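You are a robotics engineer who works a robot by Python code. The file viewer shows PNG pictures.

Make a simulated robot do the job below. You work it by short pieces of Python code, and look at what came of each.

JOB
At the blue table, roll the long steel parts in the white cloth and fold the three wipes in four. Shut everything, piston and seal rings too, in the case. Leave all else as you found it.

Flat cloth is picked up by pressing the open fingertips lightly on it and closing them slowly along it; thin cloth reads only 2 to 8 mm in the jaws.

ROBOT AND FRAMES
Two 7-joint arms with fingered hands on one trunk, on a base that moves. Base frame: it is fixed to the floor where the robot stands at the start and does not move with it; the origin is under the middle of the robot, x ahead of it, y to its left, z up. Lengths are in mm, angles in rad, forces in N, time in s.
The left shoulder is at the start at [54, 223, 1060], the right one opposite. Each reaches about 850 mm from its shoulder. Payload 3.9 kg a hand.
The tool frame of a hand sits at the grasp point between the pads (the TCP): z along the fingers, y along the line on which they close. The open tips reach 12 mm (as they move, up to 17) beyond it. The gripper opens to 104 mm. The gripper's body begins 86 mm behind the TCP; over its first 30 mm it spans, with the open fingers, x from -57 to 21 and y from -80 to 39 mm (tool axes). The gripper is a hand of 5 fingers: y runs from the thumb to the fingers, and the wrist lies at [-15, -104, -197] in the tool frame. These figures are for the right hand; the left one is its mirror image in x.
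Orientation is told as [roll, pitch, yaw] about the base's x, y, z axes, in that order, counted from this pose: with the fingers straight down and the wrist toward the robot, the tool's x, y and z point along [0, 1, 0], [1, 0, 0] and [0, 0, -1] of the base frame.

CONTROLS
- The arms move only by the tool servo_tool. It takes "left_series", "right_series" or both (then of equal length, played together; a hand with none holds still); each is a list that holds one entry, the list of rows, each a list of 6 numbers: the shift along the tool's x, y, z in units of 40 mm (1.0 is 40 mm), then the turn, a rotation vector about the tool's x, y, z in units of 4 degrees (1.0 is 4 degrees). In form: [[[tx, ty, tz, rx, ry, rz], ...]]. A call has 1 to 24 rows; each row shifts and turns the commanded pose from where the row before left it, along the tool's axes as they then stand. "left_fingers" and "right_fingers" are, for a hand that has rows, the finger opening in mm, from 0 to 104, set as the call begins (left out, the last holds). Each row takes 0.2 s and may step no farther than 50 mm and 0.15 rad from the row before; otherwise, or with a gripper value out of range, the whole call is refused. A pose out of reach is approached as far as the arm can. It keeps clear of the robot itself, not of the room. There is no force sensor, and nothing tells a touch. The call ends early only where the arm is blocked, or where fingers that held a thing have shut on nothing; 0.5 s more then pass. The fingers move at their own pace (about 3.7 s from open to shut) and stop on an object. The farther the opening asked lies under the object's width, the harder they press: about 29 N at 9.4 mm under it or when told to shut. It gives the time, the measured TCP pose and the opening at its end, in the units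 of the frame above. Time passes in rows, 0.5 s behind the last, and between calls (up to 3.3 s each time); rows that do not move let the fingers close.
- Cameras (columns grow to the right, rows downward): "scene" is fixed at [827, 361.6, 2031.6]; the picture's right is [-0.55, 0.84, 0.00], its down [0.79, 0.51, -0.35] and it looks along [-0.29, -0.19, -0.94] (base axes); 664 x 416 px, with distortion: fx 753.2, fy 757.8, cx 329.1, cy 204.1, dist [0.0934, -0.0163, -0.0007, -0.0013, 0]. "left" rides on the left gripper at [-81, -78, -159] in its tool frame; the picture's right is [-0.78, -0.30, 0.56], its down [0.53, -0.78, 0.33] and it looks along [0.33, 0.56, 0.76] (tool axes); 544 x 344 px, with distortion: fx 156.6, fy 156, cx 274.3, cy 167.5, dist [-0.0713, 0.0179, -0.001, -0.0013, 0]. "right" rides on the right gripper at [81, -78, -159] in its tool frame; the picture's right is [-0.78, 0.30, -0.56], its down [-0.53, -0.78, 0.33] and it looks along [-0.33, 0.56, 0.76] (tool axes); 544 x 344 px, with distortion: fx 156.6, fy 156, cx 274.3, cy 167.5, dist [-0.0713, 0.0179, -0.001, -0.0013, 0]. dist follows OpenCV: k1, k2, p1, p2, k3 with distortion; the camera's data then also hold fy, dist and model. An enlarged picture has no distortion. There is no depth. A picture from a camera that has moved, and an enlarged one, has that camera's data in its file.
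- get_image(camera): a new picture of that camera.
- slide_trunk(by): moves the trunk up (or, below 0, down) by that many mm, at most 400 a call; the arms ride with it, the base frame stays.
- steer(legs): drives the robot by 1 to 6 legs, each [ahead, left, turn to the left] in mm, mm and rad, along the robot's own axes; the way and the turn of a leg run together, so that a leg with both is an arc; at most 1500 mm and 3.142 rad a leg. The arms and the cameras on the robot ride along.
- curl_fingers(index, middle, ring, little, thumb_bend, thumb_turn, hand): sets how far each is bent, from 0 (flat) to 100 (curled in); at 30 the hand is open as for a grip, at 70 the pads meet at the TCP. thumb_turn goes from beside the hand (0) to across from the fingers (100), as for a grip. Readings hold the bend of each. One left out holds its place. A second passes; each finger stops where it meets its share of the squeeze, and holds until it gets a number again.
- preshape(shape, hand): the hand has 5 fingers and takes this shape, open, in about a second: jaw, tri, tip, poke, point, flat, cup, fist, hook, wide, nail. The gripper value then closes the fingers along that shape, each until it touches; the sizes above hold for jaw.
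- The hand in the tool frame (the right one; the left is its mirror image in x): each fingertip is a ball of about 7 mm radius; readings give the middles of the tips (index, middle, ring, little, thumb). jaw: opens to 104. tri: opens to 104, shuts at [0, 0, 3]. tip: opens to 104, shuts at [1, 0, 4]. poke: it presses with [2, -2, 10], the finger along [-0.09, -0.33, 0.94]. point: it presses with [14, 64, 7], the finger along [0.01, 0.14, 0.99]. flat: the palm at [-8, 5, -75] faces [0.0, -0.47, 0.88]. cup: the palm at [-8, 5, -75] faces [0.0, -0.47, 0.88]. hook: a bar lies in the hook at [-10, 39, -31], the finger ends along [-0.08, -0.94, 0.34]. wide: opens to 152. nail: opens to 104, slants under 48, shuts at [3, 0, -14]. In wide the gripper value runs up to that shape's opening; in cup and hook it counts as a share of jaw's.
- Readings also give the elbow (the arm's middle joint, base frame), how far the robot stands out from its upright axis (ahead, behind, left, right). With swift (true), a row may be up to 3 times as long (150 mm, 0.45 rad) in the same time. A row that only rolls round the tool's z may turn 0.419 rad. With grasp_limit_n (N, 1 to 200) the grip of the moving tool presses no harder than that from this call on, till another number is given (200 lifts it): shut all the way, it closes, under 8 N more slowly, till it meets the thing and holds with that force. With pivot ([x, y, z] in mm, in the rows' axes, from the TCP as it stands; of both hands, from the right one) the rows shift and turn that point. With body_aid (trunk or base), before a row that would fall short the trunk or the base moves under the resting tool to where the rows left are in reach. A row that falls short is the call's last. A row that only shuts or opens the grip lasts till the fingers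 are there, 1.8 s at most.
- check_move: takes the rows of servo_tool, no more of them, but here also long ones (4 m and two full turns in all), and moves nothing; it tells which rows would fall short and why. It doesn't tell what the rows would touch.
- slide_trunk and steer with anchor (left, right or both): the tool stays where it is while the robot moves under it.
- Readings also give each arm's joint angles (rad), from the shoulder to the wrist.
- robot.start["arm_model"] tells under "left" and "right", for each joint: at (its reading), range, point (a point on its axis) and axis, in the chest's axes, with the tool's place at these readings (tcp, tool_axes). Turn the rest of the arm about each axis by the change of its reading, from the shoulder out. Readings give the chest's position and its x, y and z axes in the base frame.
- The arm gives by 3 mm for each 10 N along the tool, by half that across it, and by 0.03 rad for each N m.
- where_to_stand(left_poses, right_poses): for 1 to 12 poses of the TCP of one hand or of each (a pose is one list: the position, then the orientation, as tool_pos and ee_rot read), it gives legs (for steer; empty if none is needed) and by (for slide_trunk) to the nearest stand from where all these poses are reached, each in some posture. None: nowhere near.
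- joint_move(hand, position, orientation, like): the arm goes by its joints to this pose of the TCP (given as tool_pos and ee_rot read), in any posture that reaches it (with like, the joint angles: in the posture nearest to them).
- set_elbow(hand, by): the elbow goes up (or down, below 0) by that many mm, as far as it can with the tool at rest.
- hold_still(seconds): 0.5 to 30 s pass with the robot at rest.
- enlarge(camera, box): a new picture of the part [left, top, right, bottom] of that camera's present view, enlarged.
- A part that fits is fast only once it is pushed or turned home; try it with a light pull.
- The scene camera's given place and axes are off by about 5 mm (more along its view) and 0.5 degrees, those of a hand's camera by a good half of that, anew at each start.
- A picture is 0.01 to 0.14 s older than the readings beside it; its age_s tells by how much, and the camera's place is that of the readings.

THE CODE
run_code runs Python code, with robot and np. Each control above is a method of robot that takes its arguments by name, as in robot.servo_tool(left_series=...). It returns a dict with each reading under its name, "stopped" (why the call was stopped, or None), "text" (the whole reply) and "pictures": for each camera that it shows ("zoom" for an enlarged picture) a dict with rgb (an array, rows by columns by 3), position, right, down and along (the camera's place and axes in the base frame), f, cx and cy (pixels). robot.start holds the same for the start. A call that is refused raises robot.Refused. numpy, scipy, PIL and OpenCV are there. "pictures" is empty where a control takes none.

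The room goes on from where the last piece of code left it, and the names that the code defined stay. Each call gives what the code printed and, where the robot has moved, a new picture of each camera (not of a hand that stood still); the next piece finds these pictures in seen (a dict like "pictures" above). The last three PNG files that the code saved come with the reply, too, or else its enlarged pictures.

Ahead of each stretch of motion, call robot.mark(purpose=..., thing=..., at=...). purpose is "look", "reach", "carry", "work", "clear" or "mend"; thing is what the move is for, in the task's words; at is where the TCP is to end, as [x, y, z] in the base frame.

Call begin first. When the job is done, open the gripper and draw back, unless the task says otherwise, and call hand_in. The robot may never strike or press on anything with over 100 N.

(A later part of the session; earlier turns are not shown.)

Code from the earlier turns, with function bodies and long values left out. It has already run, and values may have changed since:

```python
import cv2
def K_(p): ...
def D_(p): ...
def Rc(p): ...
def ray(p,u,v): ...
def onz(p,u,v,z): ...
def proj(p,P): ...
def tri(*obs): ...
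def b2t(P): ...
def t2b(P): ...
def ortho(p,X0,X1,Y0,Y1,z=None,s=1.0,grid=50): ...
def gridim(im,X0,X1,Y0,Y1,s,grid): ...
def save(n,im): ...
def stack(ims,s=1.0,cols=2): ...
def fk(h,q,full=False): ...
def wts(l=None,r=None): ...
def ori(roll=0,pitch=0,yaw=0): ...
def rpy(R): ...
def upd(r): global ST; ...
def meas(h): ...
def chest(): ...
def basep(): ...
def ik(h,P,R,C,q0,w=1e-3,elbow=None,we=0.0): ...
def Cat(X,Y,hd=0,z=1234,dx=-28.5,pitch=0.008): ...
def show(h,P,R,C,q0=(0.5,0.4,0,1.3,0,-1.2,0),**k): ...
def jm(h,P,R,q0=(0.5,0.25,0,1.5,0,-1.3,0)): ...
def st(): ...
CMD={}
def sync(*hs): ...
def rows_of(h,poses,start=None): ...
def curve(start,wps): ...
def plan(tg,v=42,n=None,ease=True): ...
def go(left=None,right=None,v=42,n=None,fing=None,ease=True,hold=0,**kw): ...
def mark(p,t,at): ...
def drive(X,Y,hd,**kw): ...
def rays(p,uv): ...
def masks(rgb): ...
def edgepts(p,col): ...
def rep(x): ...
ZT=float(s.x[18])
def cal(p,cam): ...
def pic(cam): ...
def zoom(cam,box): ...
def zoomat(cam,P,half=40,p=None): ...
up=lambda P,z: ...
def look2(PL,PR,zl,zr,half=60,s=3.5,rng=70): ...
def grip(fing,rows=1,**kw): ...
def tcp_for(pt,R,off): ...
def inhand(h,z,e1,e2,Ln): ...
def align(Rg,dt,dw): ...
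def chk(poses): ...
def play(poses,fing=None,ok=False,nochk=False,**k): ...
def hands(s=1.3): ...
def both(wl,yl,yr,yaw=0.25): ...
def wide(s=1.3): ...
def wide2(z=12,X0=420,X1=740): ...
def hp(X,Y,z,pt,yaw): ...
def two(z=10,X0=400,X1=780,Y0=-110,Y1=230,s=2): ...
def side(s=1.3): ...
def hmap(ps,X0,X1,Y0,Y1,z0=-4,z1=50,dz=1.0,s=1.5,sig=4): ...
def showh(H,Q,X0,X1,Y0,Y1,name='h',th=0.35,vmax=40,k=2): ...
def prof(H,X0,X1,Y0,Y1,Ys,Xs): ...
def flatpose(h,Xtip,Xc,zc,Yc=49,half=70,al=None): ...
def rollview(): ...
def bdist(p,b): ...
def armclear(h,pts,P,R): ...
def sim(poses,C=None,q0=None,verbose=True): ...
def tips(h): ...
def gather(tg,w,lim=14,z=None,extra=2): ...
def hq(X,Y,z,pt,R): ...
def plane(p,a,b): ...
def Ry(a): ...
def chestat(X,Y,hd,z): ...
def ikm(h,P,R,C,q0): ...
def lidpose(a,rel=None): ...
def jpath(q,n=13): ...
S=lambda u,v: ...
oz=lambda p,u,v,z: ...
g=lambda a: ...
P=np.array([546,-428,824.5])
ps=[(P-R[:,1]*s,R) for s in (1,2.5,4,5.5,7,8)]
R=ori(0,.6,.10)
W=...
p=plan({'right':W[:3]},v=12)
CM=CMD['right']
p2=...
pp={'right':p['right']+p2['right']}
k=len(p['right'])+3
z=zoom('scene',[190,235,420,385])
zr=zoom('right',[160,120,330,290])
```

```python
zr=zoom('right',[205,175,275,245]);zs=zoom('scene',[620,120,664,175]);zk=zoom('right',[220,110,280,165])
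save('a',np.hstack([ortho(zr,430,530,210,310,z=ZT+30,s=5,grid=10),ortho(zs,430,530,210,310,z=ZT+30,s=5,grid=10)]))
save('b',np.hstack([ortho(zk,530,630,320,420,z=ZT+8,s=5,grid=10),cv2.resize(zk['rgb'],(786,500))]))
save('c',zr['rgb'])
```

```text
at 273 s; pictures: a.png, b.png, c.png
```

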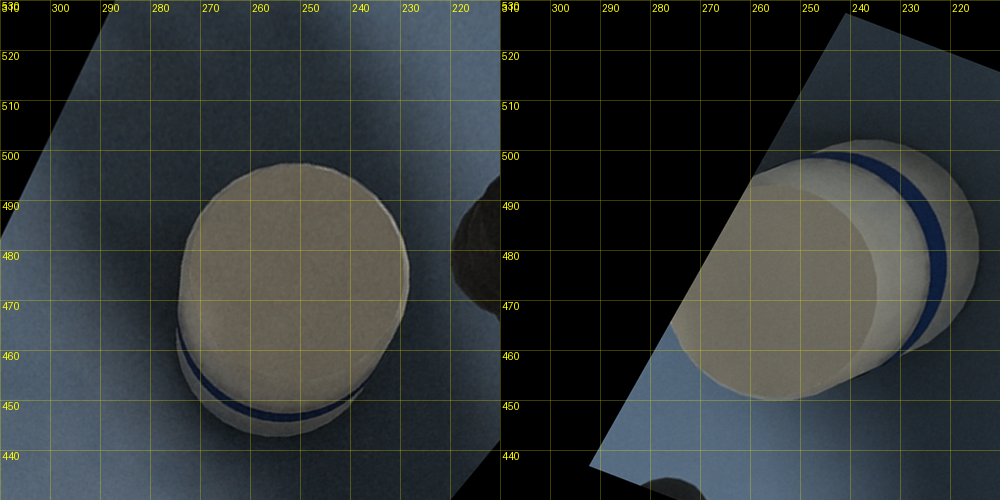

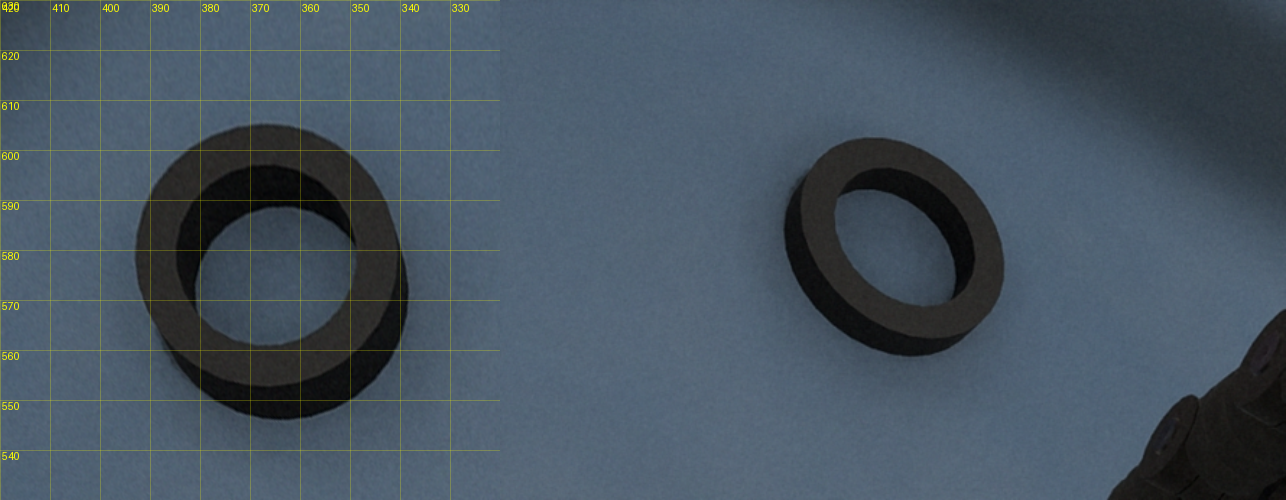

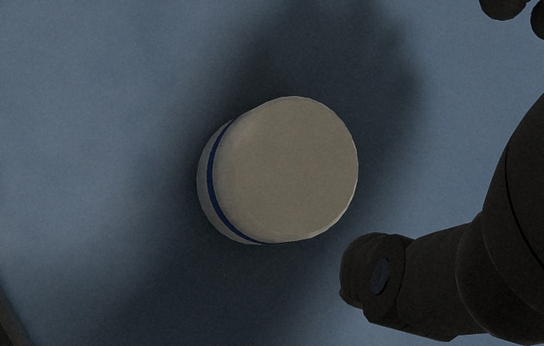

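```python
R=ori(0,0,.55);Pp=tcp_for([473.5,251.5,820],R,[-2.5,0,0])
mark('reach','piston',Pp)
go(right=[(Pp+[0,0,45],R),(Pp,R)],v=30)
grip({'right':0},grasp_limit_n=10)
print(tips('right'))
zr=zoom('right',[200,130,340,270]);save('a',zr['rgb'])
```

```text
right at [471.6 253.3 820.7] [0.002 0.    0.551] err [-0.6 -0.3  0.7] w 67.8 q [ 0.86  0.04 -1.85  1.9   0.16 -1.47  1.45] elb [ 493. -100. 1034.]
right at [471.6 253.5 820.7] [0.002 0.    0.549] err [-0.6 -0.2  0.7] w 36.5 q [ 0.85  0.04 -1.85  1.9   0.16 -1.47  1.45] elb [ 493. -100. 1034.]
[[490.7 271.8 817.6]
 [499.5 257.6 816. ]
 [504.2 240.  821.1]
 [512.8 228.7 833.2]
 [449.1 239.8 817.8]]
at 277 s; pictures: scene, right, a.png
```

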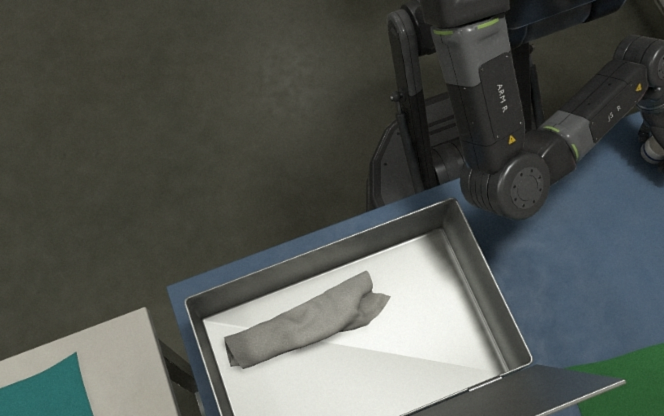

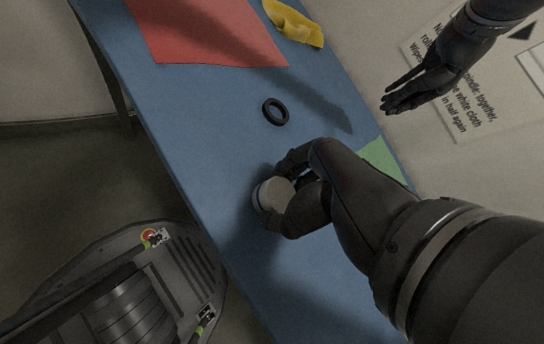

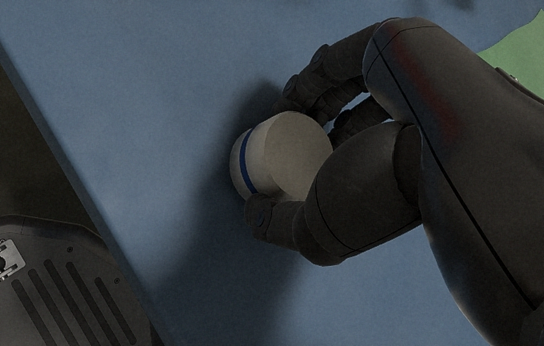

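```python
for yw in [1.35,1.5]:
    Rp=ori(0,0,yw);Pd=tcp_for([511,-232,824.5],Rp,[-2.5,0,0])
    W=[(Pp+[2,-4,50],ori(0,0,.57)),([520,140,960],ori(0,0,.7)),([565,-60,1005],ori(0,0,1.0)),([545,-205,985],ori(0,0,yw-.08)),(Pd+[6,0,95],Rp),(Pd,Rp)]
    p=plan({'right':W},v=42);sim(p)
    try: chk(p);print(yw,'ok',len(p['right']))
    except Exception as e: print(yw,e)
```

```text
right q [ 1.    1.47 -1.76  1.85  2.16 -0.61 -1.55] elb [ 293. -429. 1223.] ikerr 0.0 {'case': 13, 'table': 82, 'caseL': 32}
1.35 ok 19
right q [ 0.99  1.44 -1.72  1.8   2.16 -0.73 -1.65] elb [ 302. -427. 1217.] ikerr 0.0 {'case': 16, 'table': 82, 'caseL': 32}
1.5 ok 19
at 277 s; pictures: scene
```

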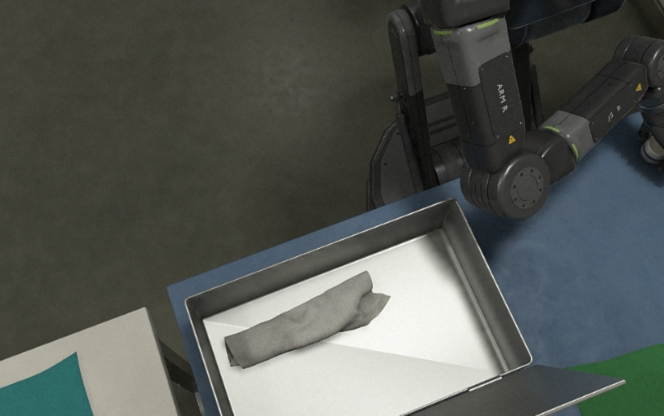

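```python
mark('carry','piston',Pd)
p=plan({'right':W[:-1]+[(Pd+[0,0,12],Rp)]},v=42)
p['right']+=[(Pd+[0,0,4],Rp),(Pd,Rp)]
play(p)
print(tips('right'))
zr=zoom('right',[170,110,370,290]);save('a',zr['rgb'])
z=zoom('scene',[340,190,500,320]);save('b',z['rgb'])
```

```text
right at [ 508.7 -233.4  824.6] [0.002 0.    1.498] err [ 0.2 -1.5  0.1] w 36.7 q [ 1.07  1.44 -1.81  1.8   2.17 -0.72 -1.66] elb [ 304. -427. 1220.]
[[ 505.3 -207.9  821. ]
 [ 521.5 -208.2  819.9]
 [ 538.6 -214.7  825. ]
 [ 552.5 -214.6  836.5]
 [ 506.6 -261.4  821.6]]
at 282 s; pictures: scene, right, a.png, b.png
```

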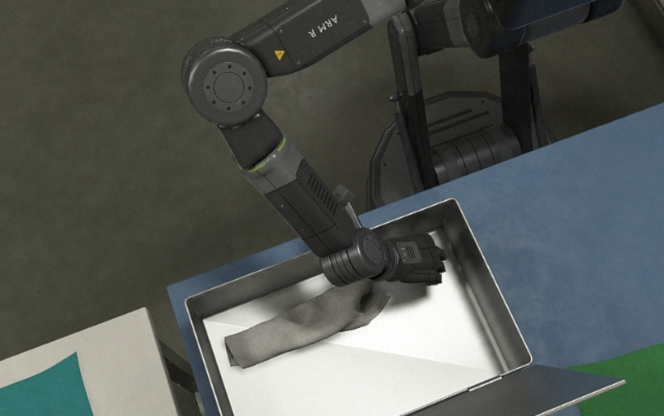

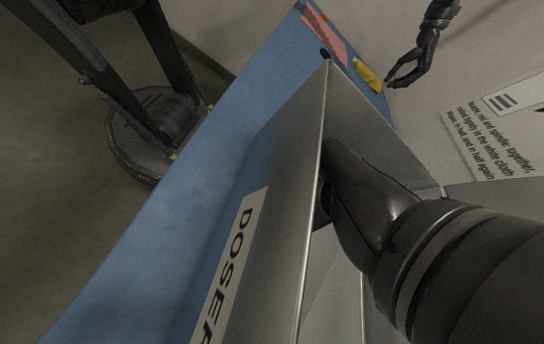

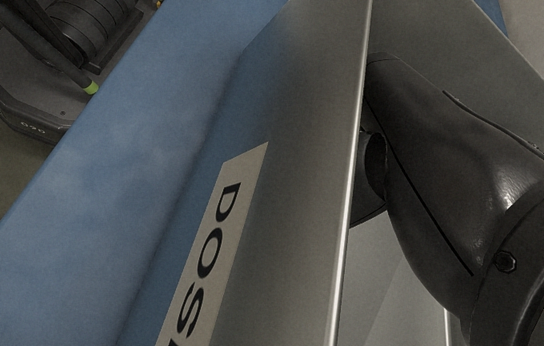

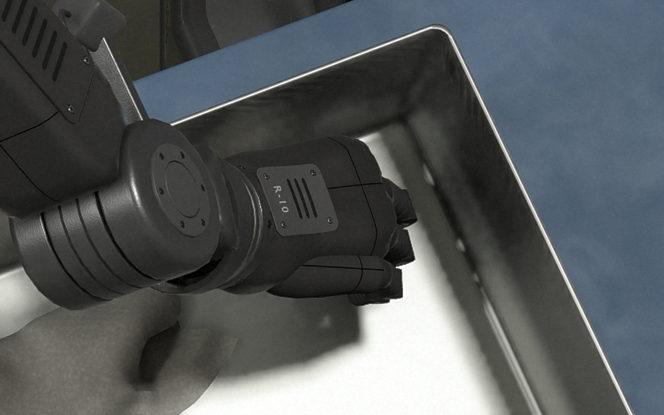

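```python
mark('clear','piston',[580,-170,1000])
grip({'right':58})
W=[(Pd+[3,0,60],Rp),([530,-225,965],ori(0,0,1.35)),([600,-140,1005],ori(0,0,.8)),([700,-45,990],ori(0,0,.25)),([770,-35,960],ori(0,0,0))]
p=plan({'right':W},v=46);sim(p);chk(p)
mark('reach','green wipe',[902,-39,810])
play(p,fing={'right':58})
zr=zoom('right',[170,40,400,230]);zl=zoom('left',[230,30,460,220])
save('a',np.hstack([ortho(zl,730,1080,-120,250,s=1.6,grid=20),ortho(zr,730,1080,-120,250,s=1.6,grid=20)]))
```

```text
right at [ 508.8 -232.5  824.5] [ 0.002 -0.002  1.498] err [ 0.3 -0.7  0. ] w 57.5 q [ 1.07  1.44 -1.81  1.8   2.17 -0.72 -1.66] elb [ 304. -427. 1220.]
right q [ 1.28  0.71 -1.49  1.77  0.74 -1.23  1.19] elb [ 502. -305. 1179.] ikerr 0.0 {'case': 18, 'lid': 42, 'caseL': 67}
right at [769.7 -34.3 960.9] [-0.002  0.     0.008] err [-0.3  0.7  0.9] w 57.8 q [ 1.29  0.72 -1.5   1.78  0.74 -1.22  1.19] elb [ 501. -304. 1184.]
at 287 s; pictures: scene, right, a.png
```

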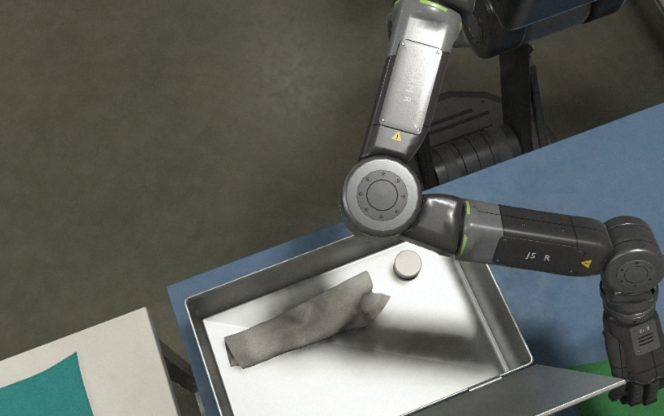

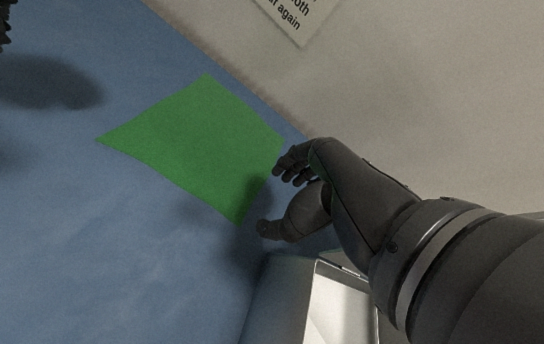

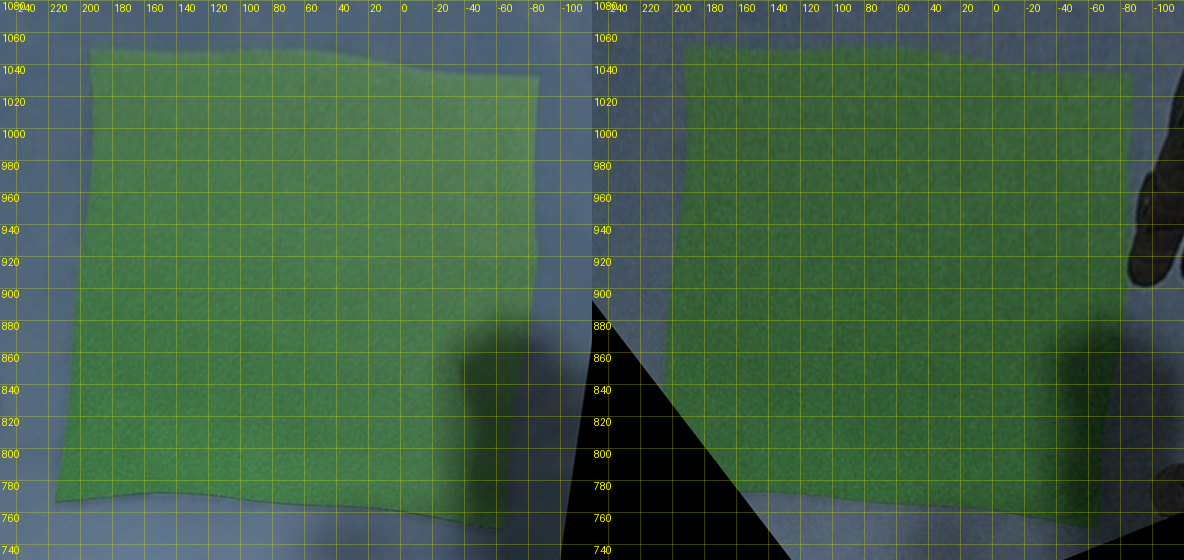

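```python
yg=-0.07;Rg=ori(0,0,yg)
GL=np.array([909.5,167,809.8]);GR=np.array([894.5,-37,809.8])
def tryplan(tg,**k):
    p=plan(tg,**k);sim(p)
    try: chk(p);print('ok',len(list(p.values())[0]))
    except Exception as e: print(str(e)[:700])
    return p
p=tryplan({'left':[(GL+[-25,8,60],Rg),(GL,Rg)],'right':[(GR+[-25,0,65],Rg),(GR,Rg)]},v=40)
for zc in (1200,1170):
    print(zc);sim(p,C=chestat(235.6,117.6,0,zc))
```

```text
left q [ 1.06 -0.11 -0.95  0.35  0.47 -0.69  0.51] elb [ 537.  288. 1105.] ikerr 0.0 {'table': 67}
right q [ 1.13  0.28 -1.53  0.8   0.76 -0.75  0.95] elb [ 540. -179. 1117.] ikerr 0.0 {'table': 67, 'lid': 10, 'caseL': 63, 'caseF': 63}
ok 7
1200
left q [ 1.08  0.03 -0.97  0.71  0.46 -0.94  0.6 ] elb [ 542.  332. 1043.] ikerr 0.0 {'table': 67}
right q [ 1.23  0.37 -1.5   1.    0.77 -0.89  0.97] elb [ 545. -207. 1085.] ikerr 0.0 {'case': 86, 'table': 67, 'lid': 3, 'caseL': 53, 'caseF': 55}
1170
left q [ 1.11  0.08 -0.97  0.86  0.47 -1.04  0.63] elb [ 549.  349. 1015.] ikerr 0.0 {'table': 67}
right q [ 1.29  0.42 -1.48  1.11  0.78 -0.97  0.99] elb [ 550. -222. 1066.] ikerr 0.0 {'case': 73, 'table': 67, 'lid': -1, 'caseL': 45, 'caseF': 50}
at 287 s; pictures: scene
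```

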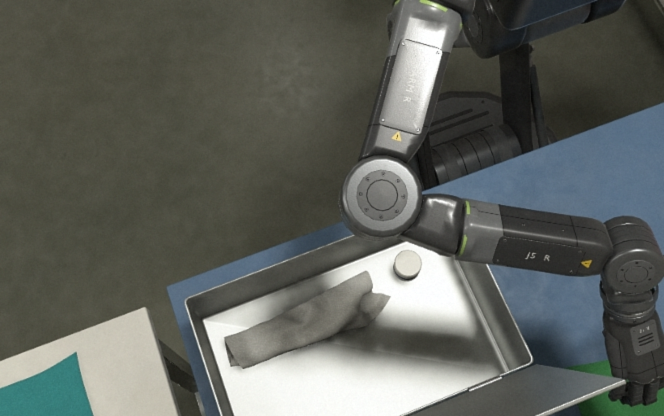

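```python
mark('reach','green wipe',GR)
go(left=[(GL+[-25,8,62],Rg),(GL+[0,0,20],Rg)],right=[(GR+[-25,3,68],Rg),(GR+[0,0,20],Rg)],v=36,fing={'left':34,'right':34})
print(tips('left'),tips('right'))
za,zb=hands()
z=zoom('scene',[520,290,664,416]);save('b',z['rgb'])
```

```text
left at [909.4 166.9 829.9] [ 0.003  0.    -0.074] err [-0.1 -0.1  0.1] w 34.3 q [ 1.03 -0.04 -0.93  0.54  0.42 -0.82  0.56] elb [ 534.  312. 1096.]
right at [895.7 -36.4 830.5] [-0.002 -0.003 -0.069] err [1.2 0.6 0.7] w 34.0 q [ 1.15  0.32 -1.51  0.89  0.74 -0.81  0.96] elb [ 540. -189. 1126.]
[[932.5 159.2 826. ]
 [934.  175.9 825.3]
 [936.  192.3 830.4]
 [939.  208.  841.7]
 [883.7 169.  826.6]] [[921.  -32.2 826.8]
 [919.3 -49.2 827.1]
 [917.5 -66.  830.1]
 [919.2 -81.3 843.2]
 [872.  -35.  827.9]]
at 290 s; pictures: scene, right, left, a.png, b.png
```

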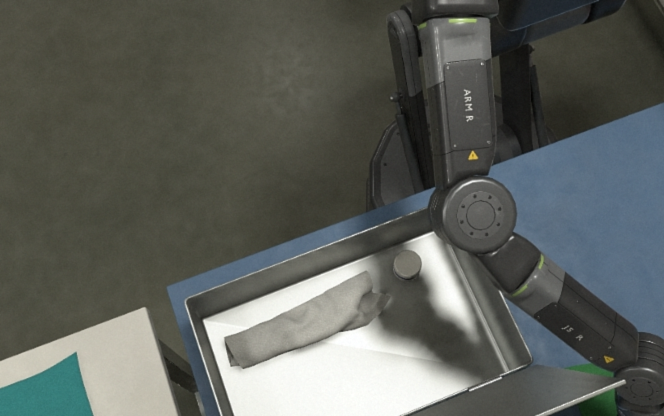

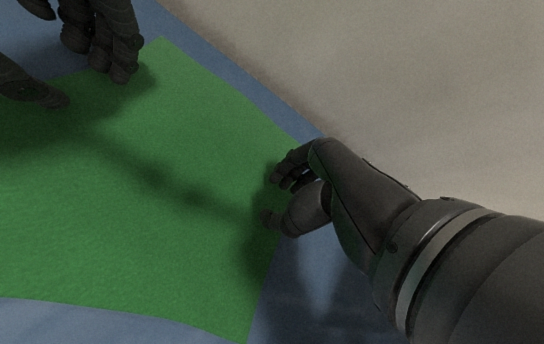

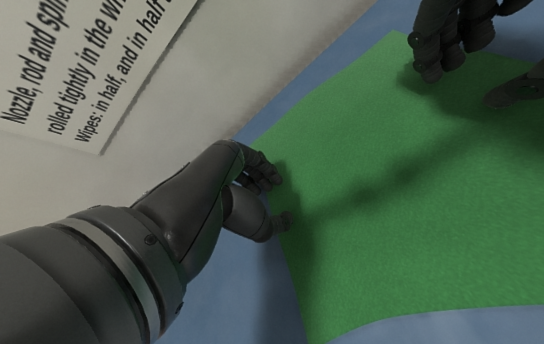

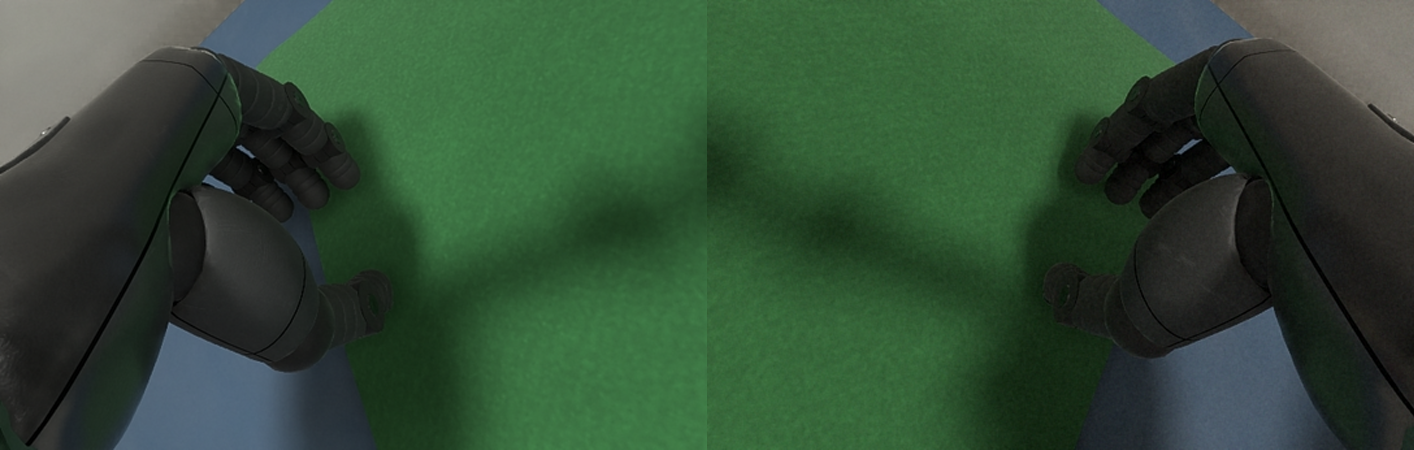

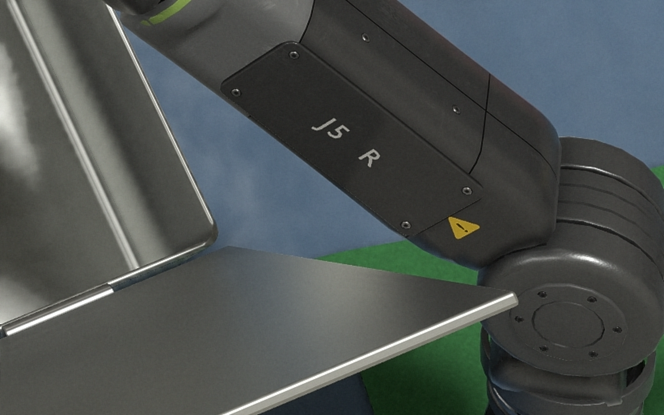

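```python
GR=np.array([893,-37,809.3]);GL=np.array([909.5,167,809.8])
go(left=[(GL,Rg)],right=[(GR,Rg)],v=9)
grip({'left':0,'right':0},grasp_limit_n=14)
print(tips('left'),tips('right'))
za,zb=hands()
```

```text
left at [910.3 165.9 812.2] [ 0.002 -0.005 -0.074] err [ 0.8 -1.1  2.4] w 34.8 q [ 1.08 -0.08 -1.14  0.39  0.61 -0.7   0.58] elb [ 540.  298. 1107.]
right at [893.9 -35.9 812.4] [-0.002 -0.003 -0.069] err [0.9 1.1 3.1] w 34.3 q [ 1.12  0.3  -1.51  0.83  0.74 -0.77  0.96] elb [ 538. -180. 1116.]
left at [909.8 165.1 812.2] [ 0.002 -0.003 -0.074] err [ 0.3 -1.9  2.4] w 0.0 q [ 1.08 -0.08 -1.15  0.4   0.61 -0.7   0.58] elb [ 539.  299. 1107.]
right at [894.  -35.4 812.2] [ 0.002 -0.003 -0.069] err [1.  1.6 2.9] w 0.0 q [ 1.12  0.3  -1.5   0.83  0.74 -0.76  0.96] elb [ 537. -181. 1116.]
[[910.2 157.8 809.5]
 [912.  174.9 808.9]
 [912.  192.1 812.5]
 [915.4 207.9 824.8]
 [904.  164.8 810. ]] [[897.9 -29.2 808. ]
 [892.1 -44.4 809.9]
 [891.9 -63.8 811.5]
 [892.5 -78.  824.4]
 [893.  -36.7 810.2]]
at 293 s; pictures: scene, right, left, a.png
```

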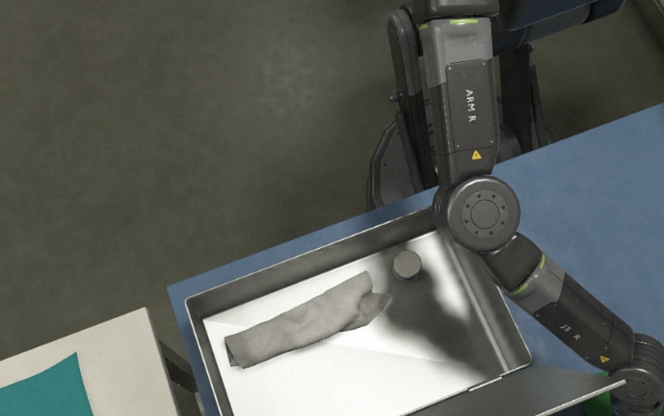

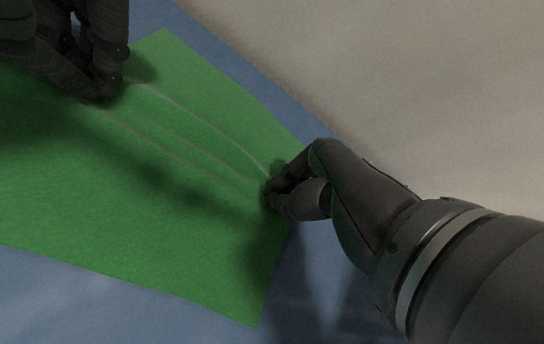

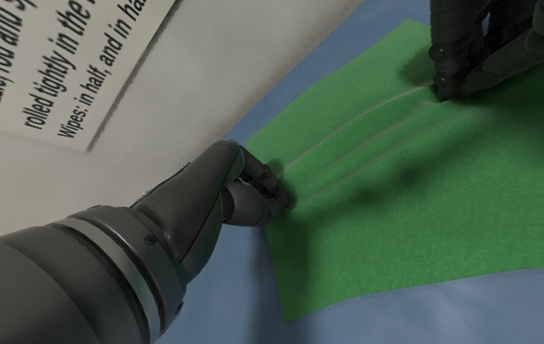

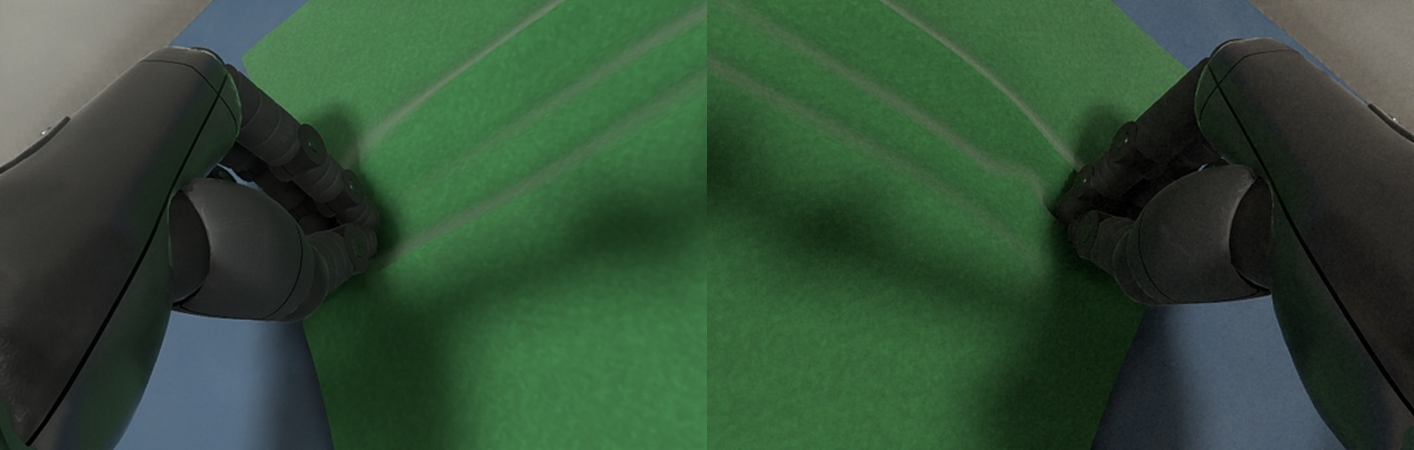

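```python
mark('work','green wipe',[620,10,815])
go(left=[(GL+[0,0,28],Rg)],right=[(GR+[0,0,28],Rg)],v=12)
za,zb=hands()
```

```text
left at [909.8 166.3 837.8] [ 0.003  0.    -0.074] err [ 0.3 -0.7  0. ] w 0.0 q [ 1.1   0.01 -1.21  0.58  0.63 -0.8   0.66] elb [ 544.  326. 1111.]
right at [893.5 -36.4 838.1] [ 0.    -0.002 -0.069] err [0.5 0.6 0.8] w 0.0 q [ 1.17  0.34 -1.53  0.93  0.76 -0.82  0.98] elb [ 541. -196. 1131.]
at 295 s; pictures: scene, right, left, a.png
```

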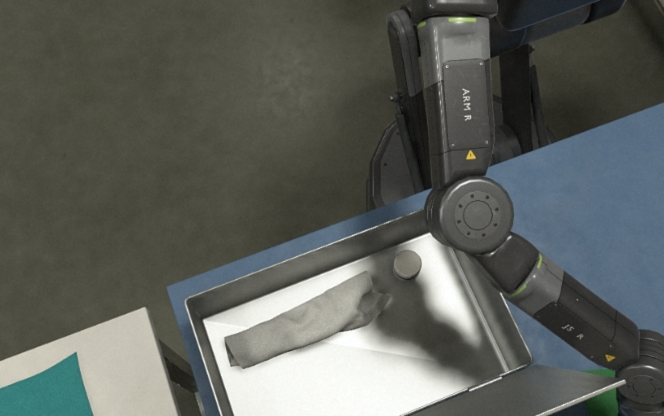

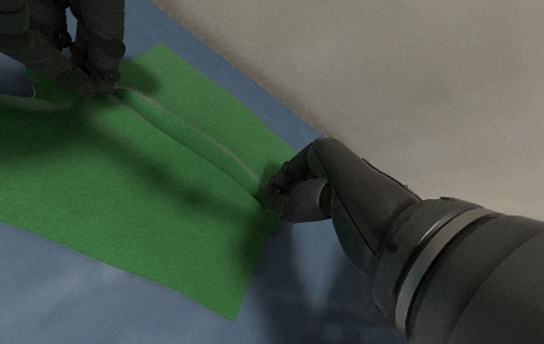

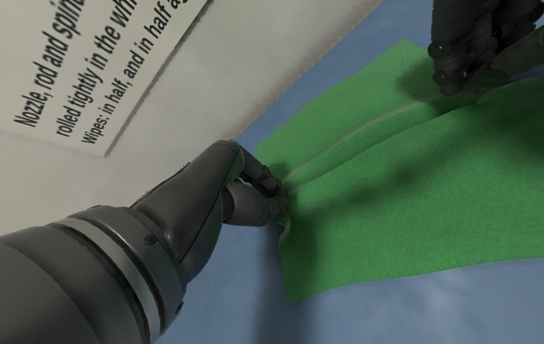

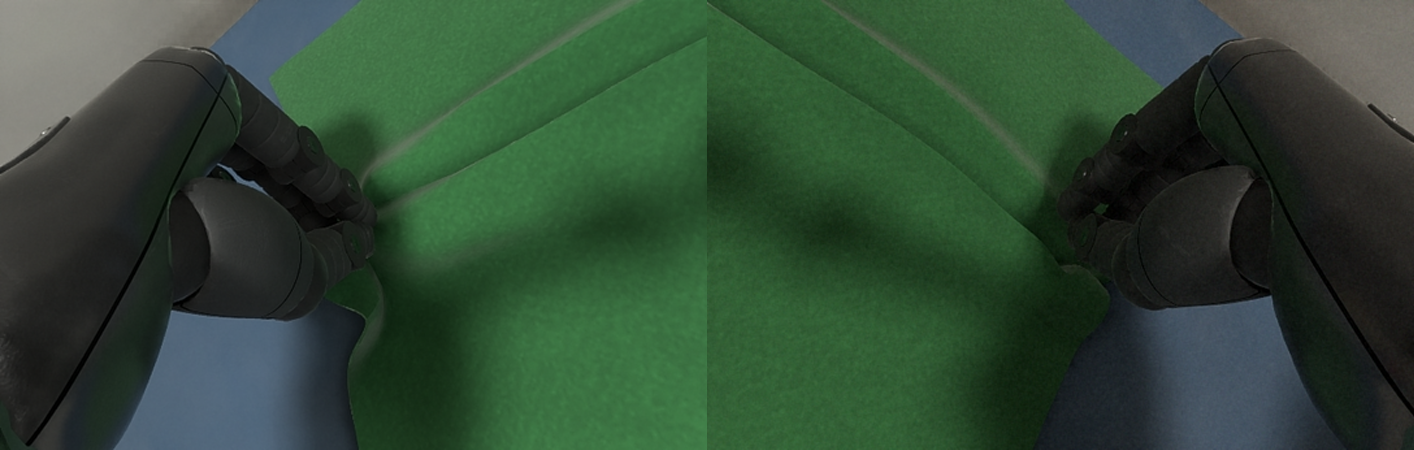

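```python
def cross():
    a=zoomat('left',meas('right')[0]-[0,0,10],45);b=zoomat('right',meas('left')[0]-[0,0,10],45)
    im=stack([a['rgb'],b['rgb']],1.3,2);save('b',(255*(np.array(im)/255.)**0.65).astype(np.uint8));return a,b
a,b=cross()
zl=zoom('left',[215,0,544,344]);zr=zoom('right',[0,0,330,344])
save('c',np.hstack([ortho(zl,730,1080,-120,250,s=1.8,grid=20),ortho(zr,730,1080,-120,250,s=1.8,grid=20)]))
```

```text
at 295 s; pictures: b.png, c.png
```

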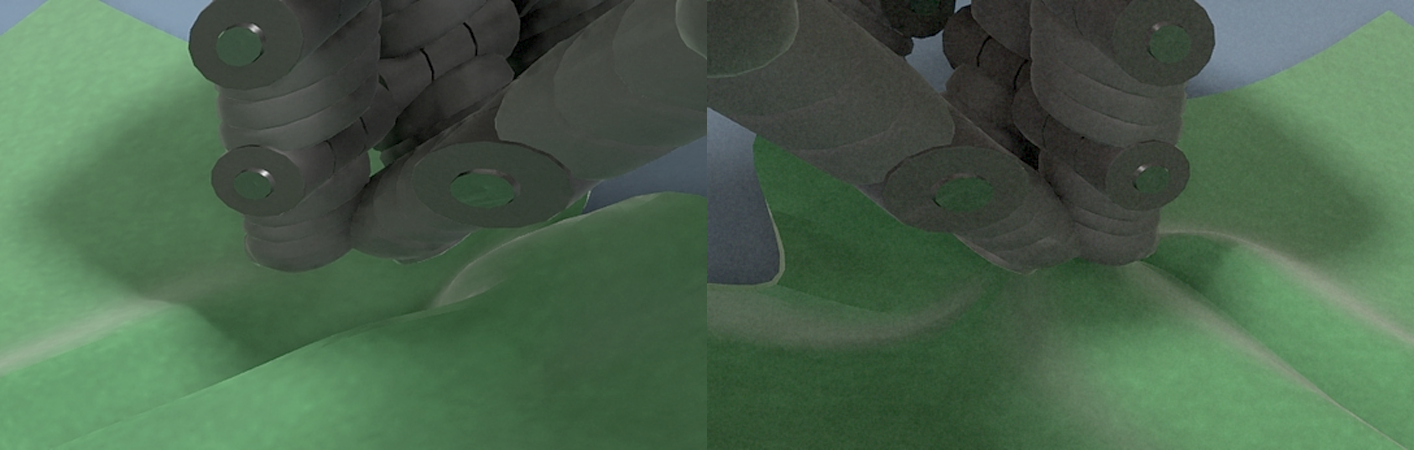

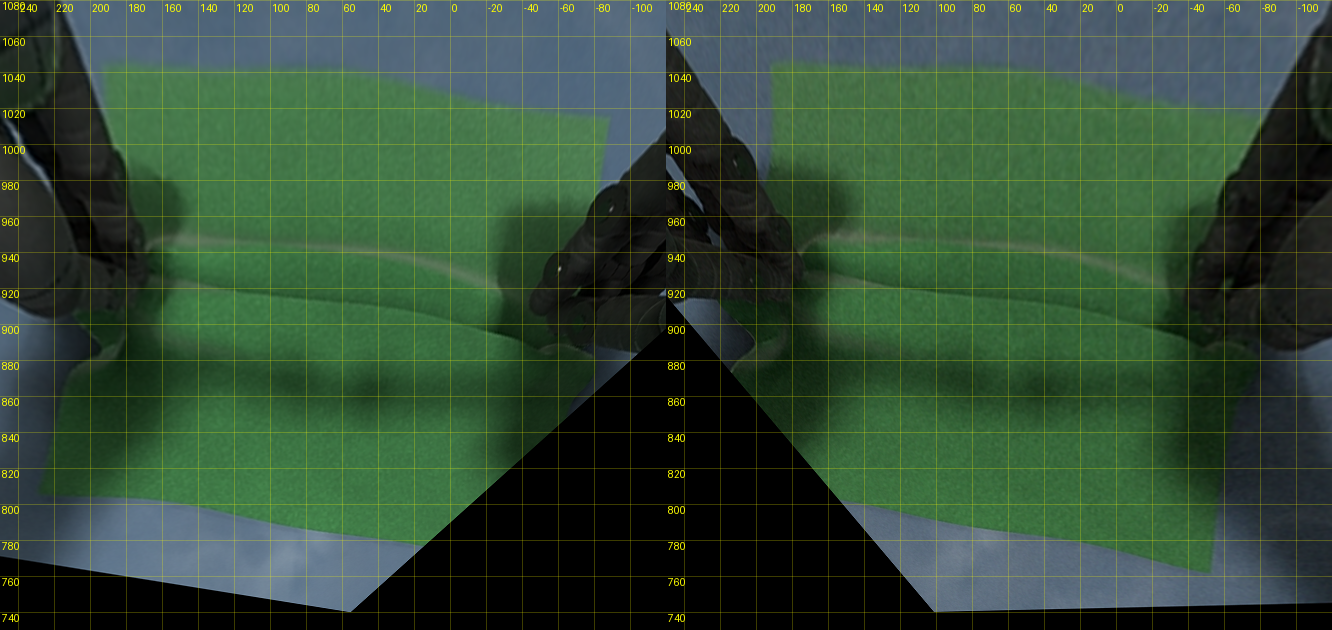

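```python
mark('mend','green wipe',GR)
play({'left':[(GL+[-3,0,20],Rg),(GL+[-7,0,14],Rg)],'right':[(GR+[0,0,24],Rg)]*2},fing={'right':62})
play({'left':[(GL+[-7,0,14],Rg),(GL+[-7,0,16],Rg),(GL+[-5,0,20],Rg),(GL+[-3,0,24],Rg),(GL+[0,0,24],Rg),(GL+[0,0,24],Rg),(GL+[0,0,24],Rg),(GL+[0,0,24],Rg)]},fing={'left':62})
def both(X0,X1,Y0,Y1,s=1.8,z=None,name='c',gam=0.75):
    zl=zoom('left',[215,0,544,344]);zr=zoom('right',[0,0,330,344])
    G=lambda p:dict(p,rgb=(255*(p['rgb']/255.)**gam).astype(np.uint8))
    save(name,np.hstack([ortho(G(zl),X0,X1,Y0,Y1,z=z,s=s,grid=20),ortho(G(zr),X0,X1,Y0,Y1,z=z,s=s,grid=20)]));return zl,zr
both(730,1080,-120,250);a,b=cross();print(tips('left'),tips('right'))
```

```text
left at [902.5 166.5 824.3] [ 0.003  0.    -0.074] err [-0.  -0.5  0.5] w 0.0 q [ 1.07  0.02 -1.22  0.6   0.6  -0.79  0.69] elb [ 540.  329. 1103.]
right at [893.2 -37.2 834.4] [ 0.    -0.002 -0.069] err [ 0.2 -0.2  1.1] w 59.7 q [ 1.16  0.34 -1.52  0.92  0.75 -0.82  0.98] elb [ 540. -195. 1129.]
left at [909.7 166.6 833.8] [ 0.003  0.    -0.074] err [ 0.2 -0.4  0. ] w 63.7 q [ 1.09  0.   -1.2   0.56  0.62 -0.79  0.65] elb [ 543.  324. 1110.]
[[946.9 158.3 829.5]
 [948.1 174.6 830.6]
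 [950.6 190.6 834.6]
 [953.5 206.3 845.8]
 [870.9 169.5 831.4]] [[930.9 -34.1 831. ]
 [930.4 -51.  830.4]
 [928.8 -66.8 834.6]
 [931.2 -81.5 846.7]
 [854.3 -34.4 831.2]]
at 299 s; pictures: scene, right, left, c.png, b.png
```

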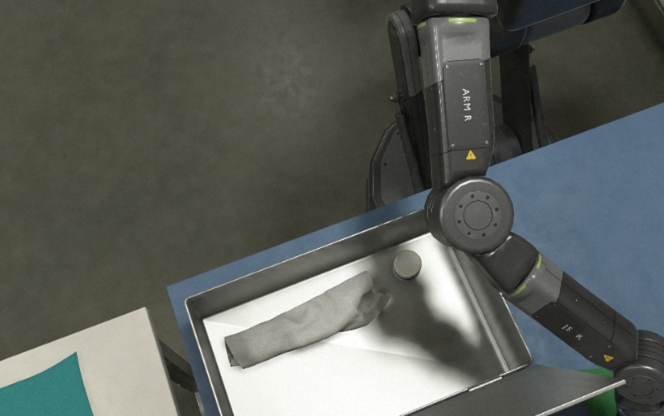

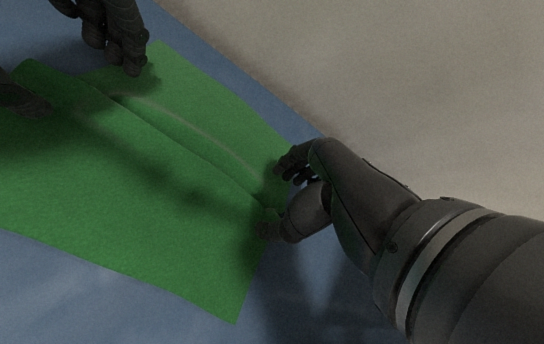

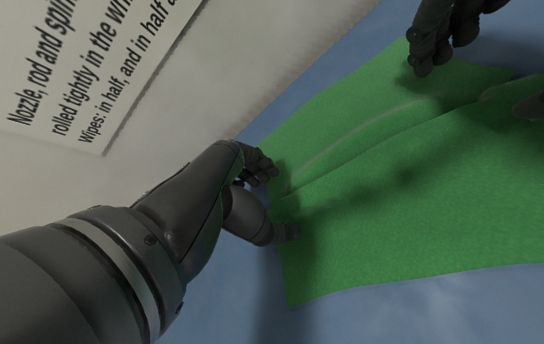

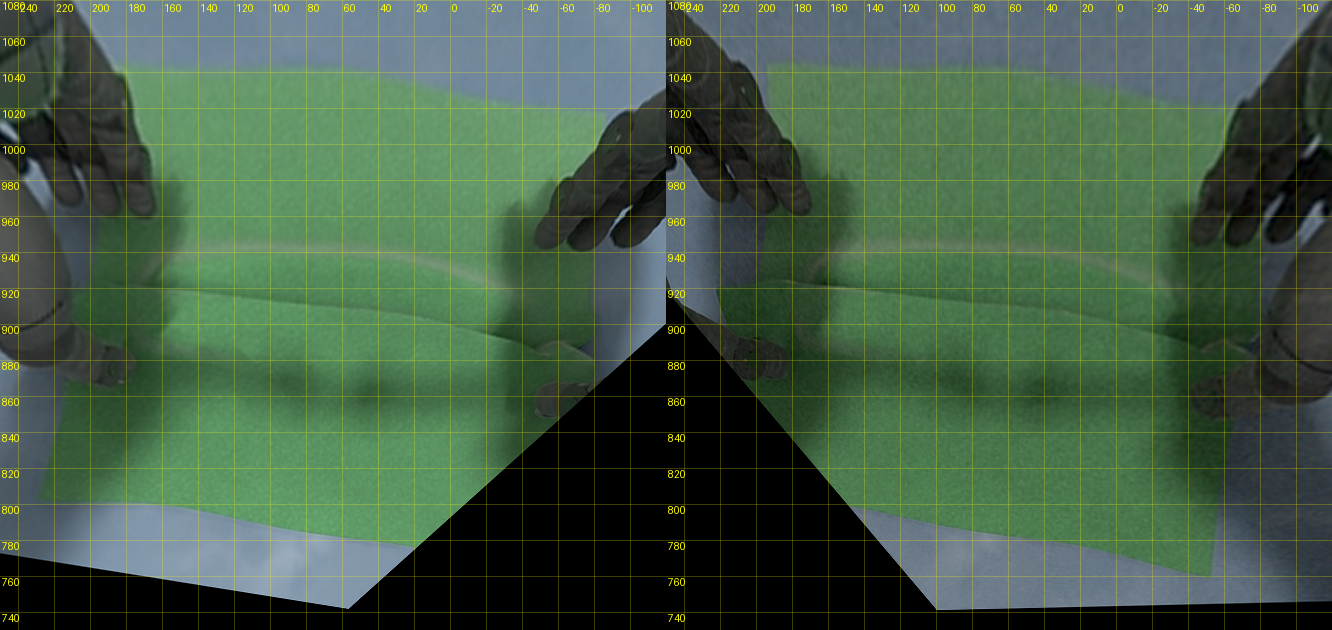

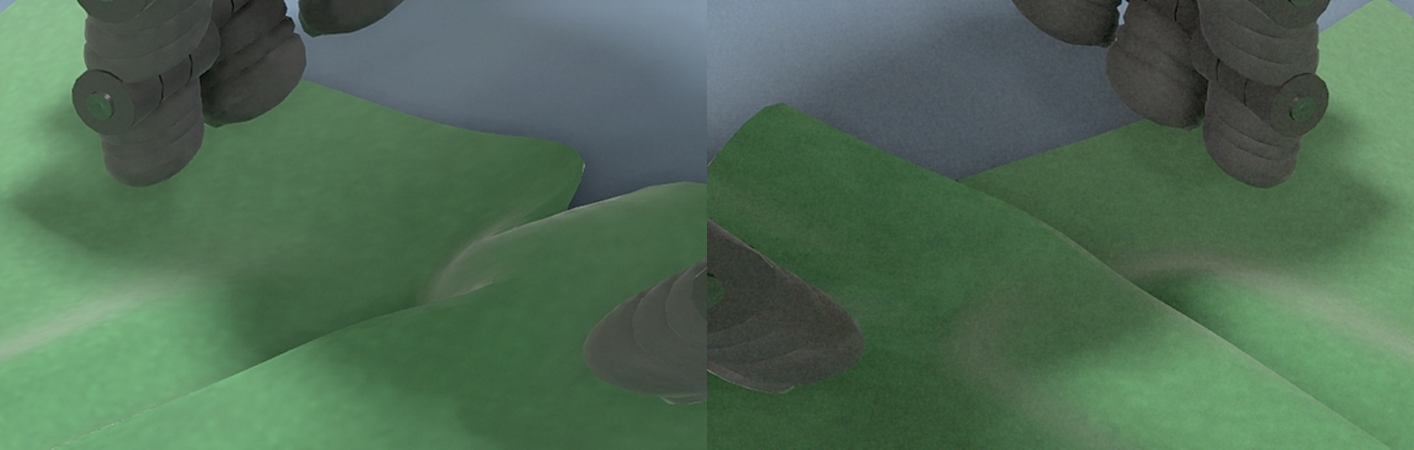

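```python
upd(robot.slide_trunk(by=-40,anchor='both'));sync();st()
Rg=ori(0,0,-0.12)
GL=np.array([921.5,166,810.0]);GR=np.array([892,-37,809.6])
p=tryplan({'left':[(GL+[0,0,14],Rg),(GL,Rg)],'right':[(GR+[0,0,14],Rg),(GR,Rg)]},v=9)
play(p)
print(tips('left'),tips('right'))
zl0,zr0=both(730,1080,-120,250)
```

```text
left [909.5 166.3 835.2] [ 0.003 -0.002 -0.074] w 63.7 q [ 1.14  0.09 -1.21  0.77  0.63 -0.93  0.72] elb [ 551.  352. 1078.]
right [893.3 -36.9 835.1] [-0.    -0.003 -0.069] w 63.7 q [ 1.23  0.4  -1.52  1.06  0.78 -0.91  1.  ] elb [ 545. -214. 1108.]
base [235.561 117.59   -0.001] chest [ 216.  118. 1214.] out [740.0, 350.0, 310.0, 400.0] t 300.1 stopped None
left q [ 1.14 -0.   -1.19  0.53  0.7  -0.78  0.54] elb [ 554.  319. 1080.] ikerr 0.0 {'table': 67}
right q [ 1.2   0.36 -1.53  0.99  0.73 -0.89  1.06] elb [ 547. -203. 1094.] ikerr 0.0 {'table': 67, 'lid': 2, 'caseL': 58, 'caseF': 59}
ok 5
left at [921.9 165.8 812.3] [-0.003 -0.005 -0.118] err [ 0.4 -0.2  2.3] w 64.0 q [ 1.14 -0.   -1.18  0.53  0.69 -0.78  0.55] elb [ 552.  322. 1080.]
right at [892.1 -36.3 812.1] [ 0.002 -0.004 -0.119] err [0.1 0.7 2.5] w 63.5 q [ 1.19  0.36 -1.51  1.    0.72 -0.9   1.06] elb [ 544. -202. 1095.]
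[[958.7 155.9 808.2]
 [960.6 172.1 809.3]
 [963.8 188.  813.1]
 [967.4 203.6 824.3]
 [883.3 170.4 809.7]] [[930.4 -36.3 808. ]
 [928.6 -52.  808.1]
 [926.2 -67.7 812.3]
 [927.8 -82.5 824.4]
 [853.4 -31.6 808.8]]
at 302 s; pictures: scene, right, left, c.png
```

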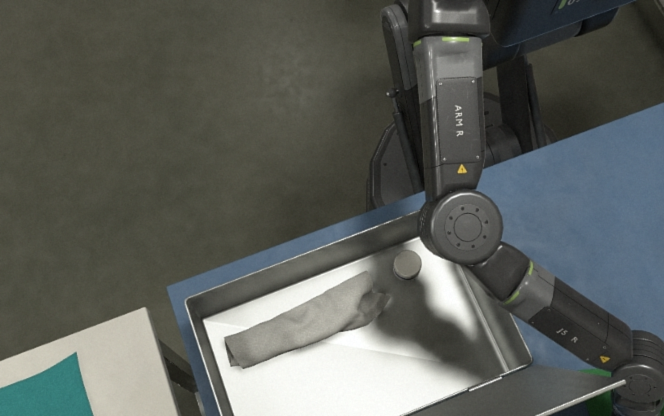

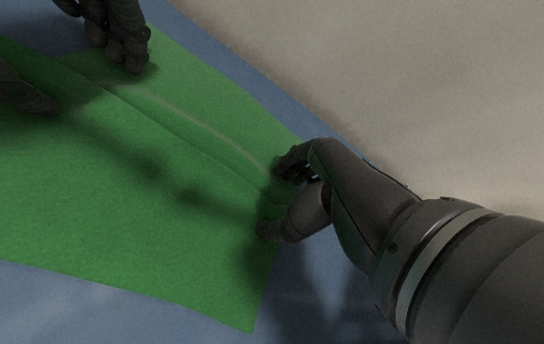

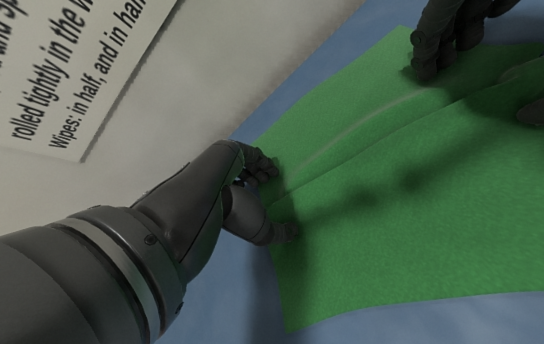

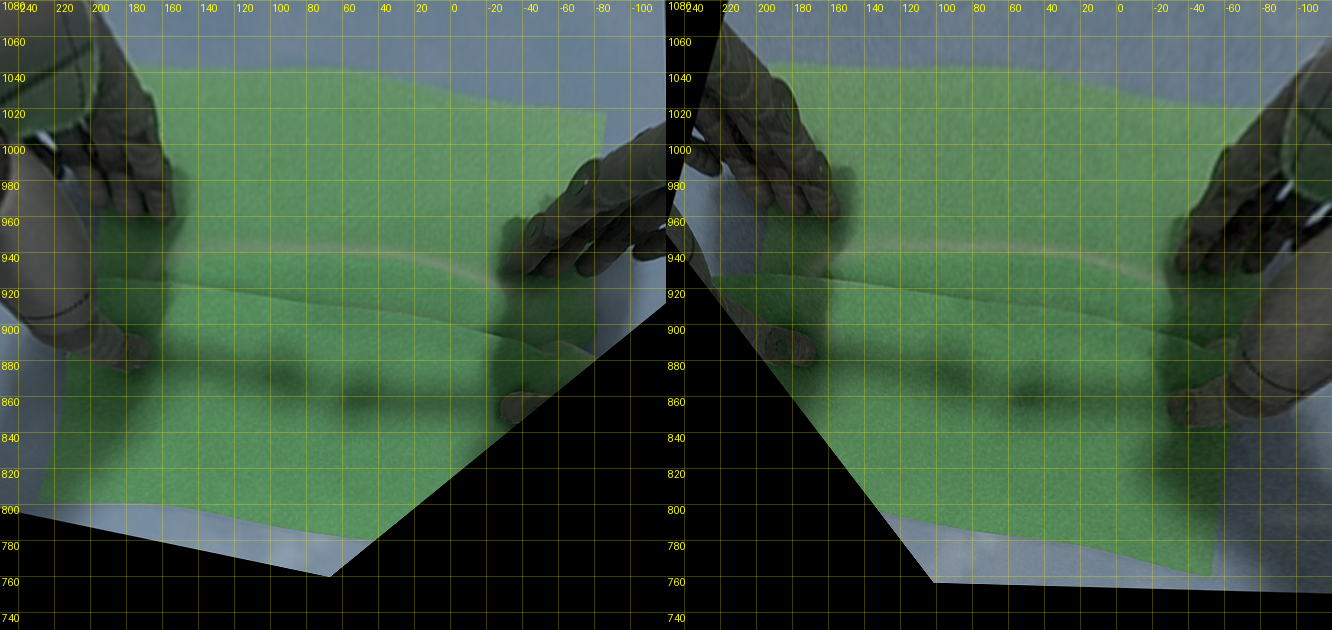

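```python
grip({'left':0,'right':0},grasp_limit_n=14)
print(tips('left'),tips('right'))
zl1,zr1=both(730,1080,-120,250);a,b=cross()
```

```text
left at [921.7 165.5 813.1] [-0.005 -0.005 -0.118] err [ 0.2 -0.5  3.1] w 0.0 q [ 1.14 -0.01 -1.18  0.53  0.7  -0.78  0.55] elb [ 552.  322. 1080.]
right at [892. -35. 813.] [ 0.003 -0.002 -0.118] err [0.  2.  3.4] w 0.0 q [ 1.2   0.36 -1.51  1.    0.73 -0.9   1.05] elb [ 544. -201. 1095.]
[[926.  157.7 807.8]
 [927.3 175.6 808.6]
 [924.3 193.2 812.6]
 [929.2 207.3 825.1]
 [911.2 164.7 809.4]] [[897.6 -30.5 807.7]
 [895.7 -45.7 807.7]
 [888.2 -63.1 812.7]
 [888.7 -77.3 825.4]
 [882.  -34.3 809.2]]
at 305 s; pictures: scene, right, left, c.png, b.png
```

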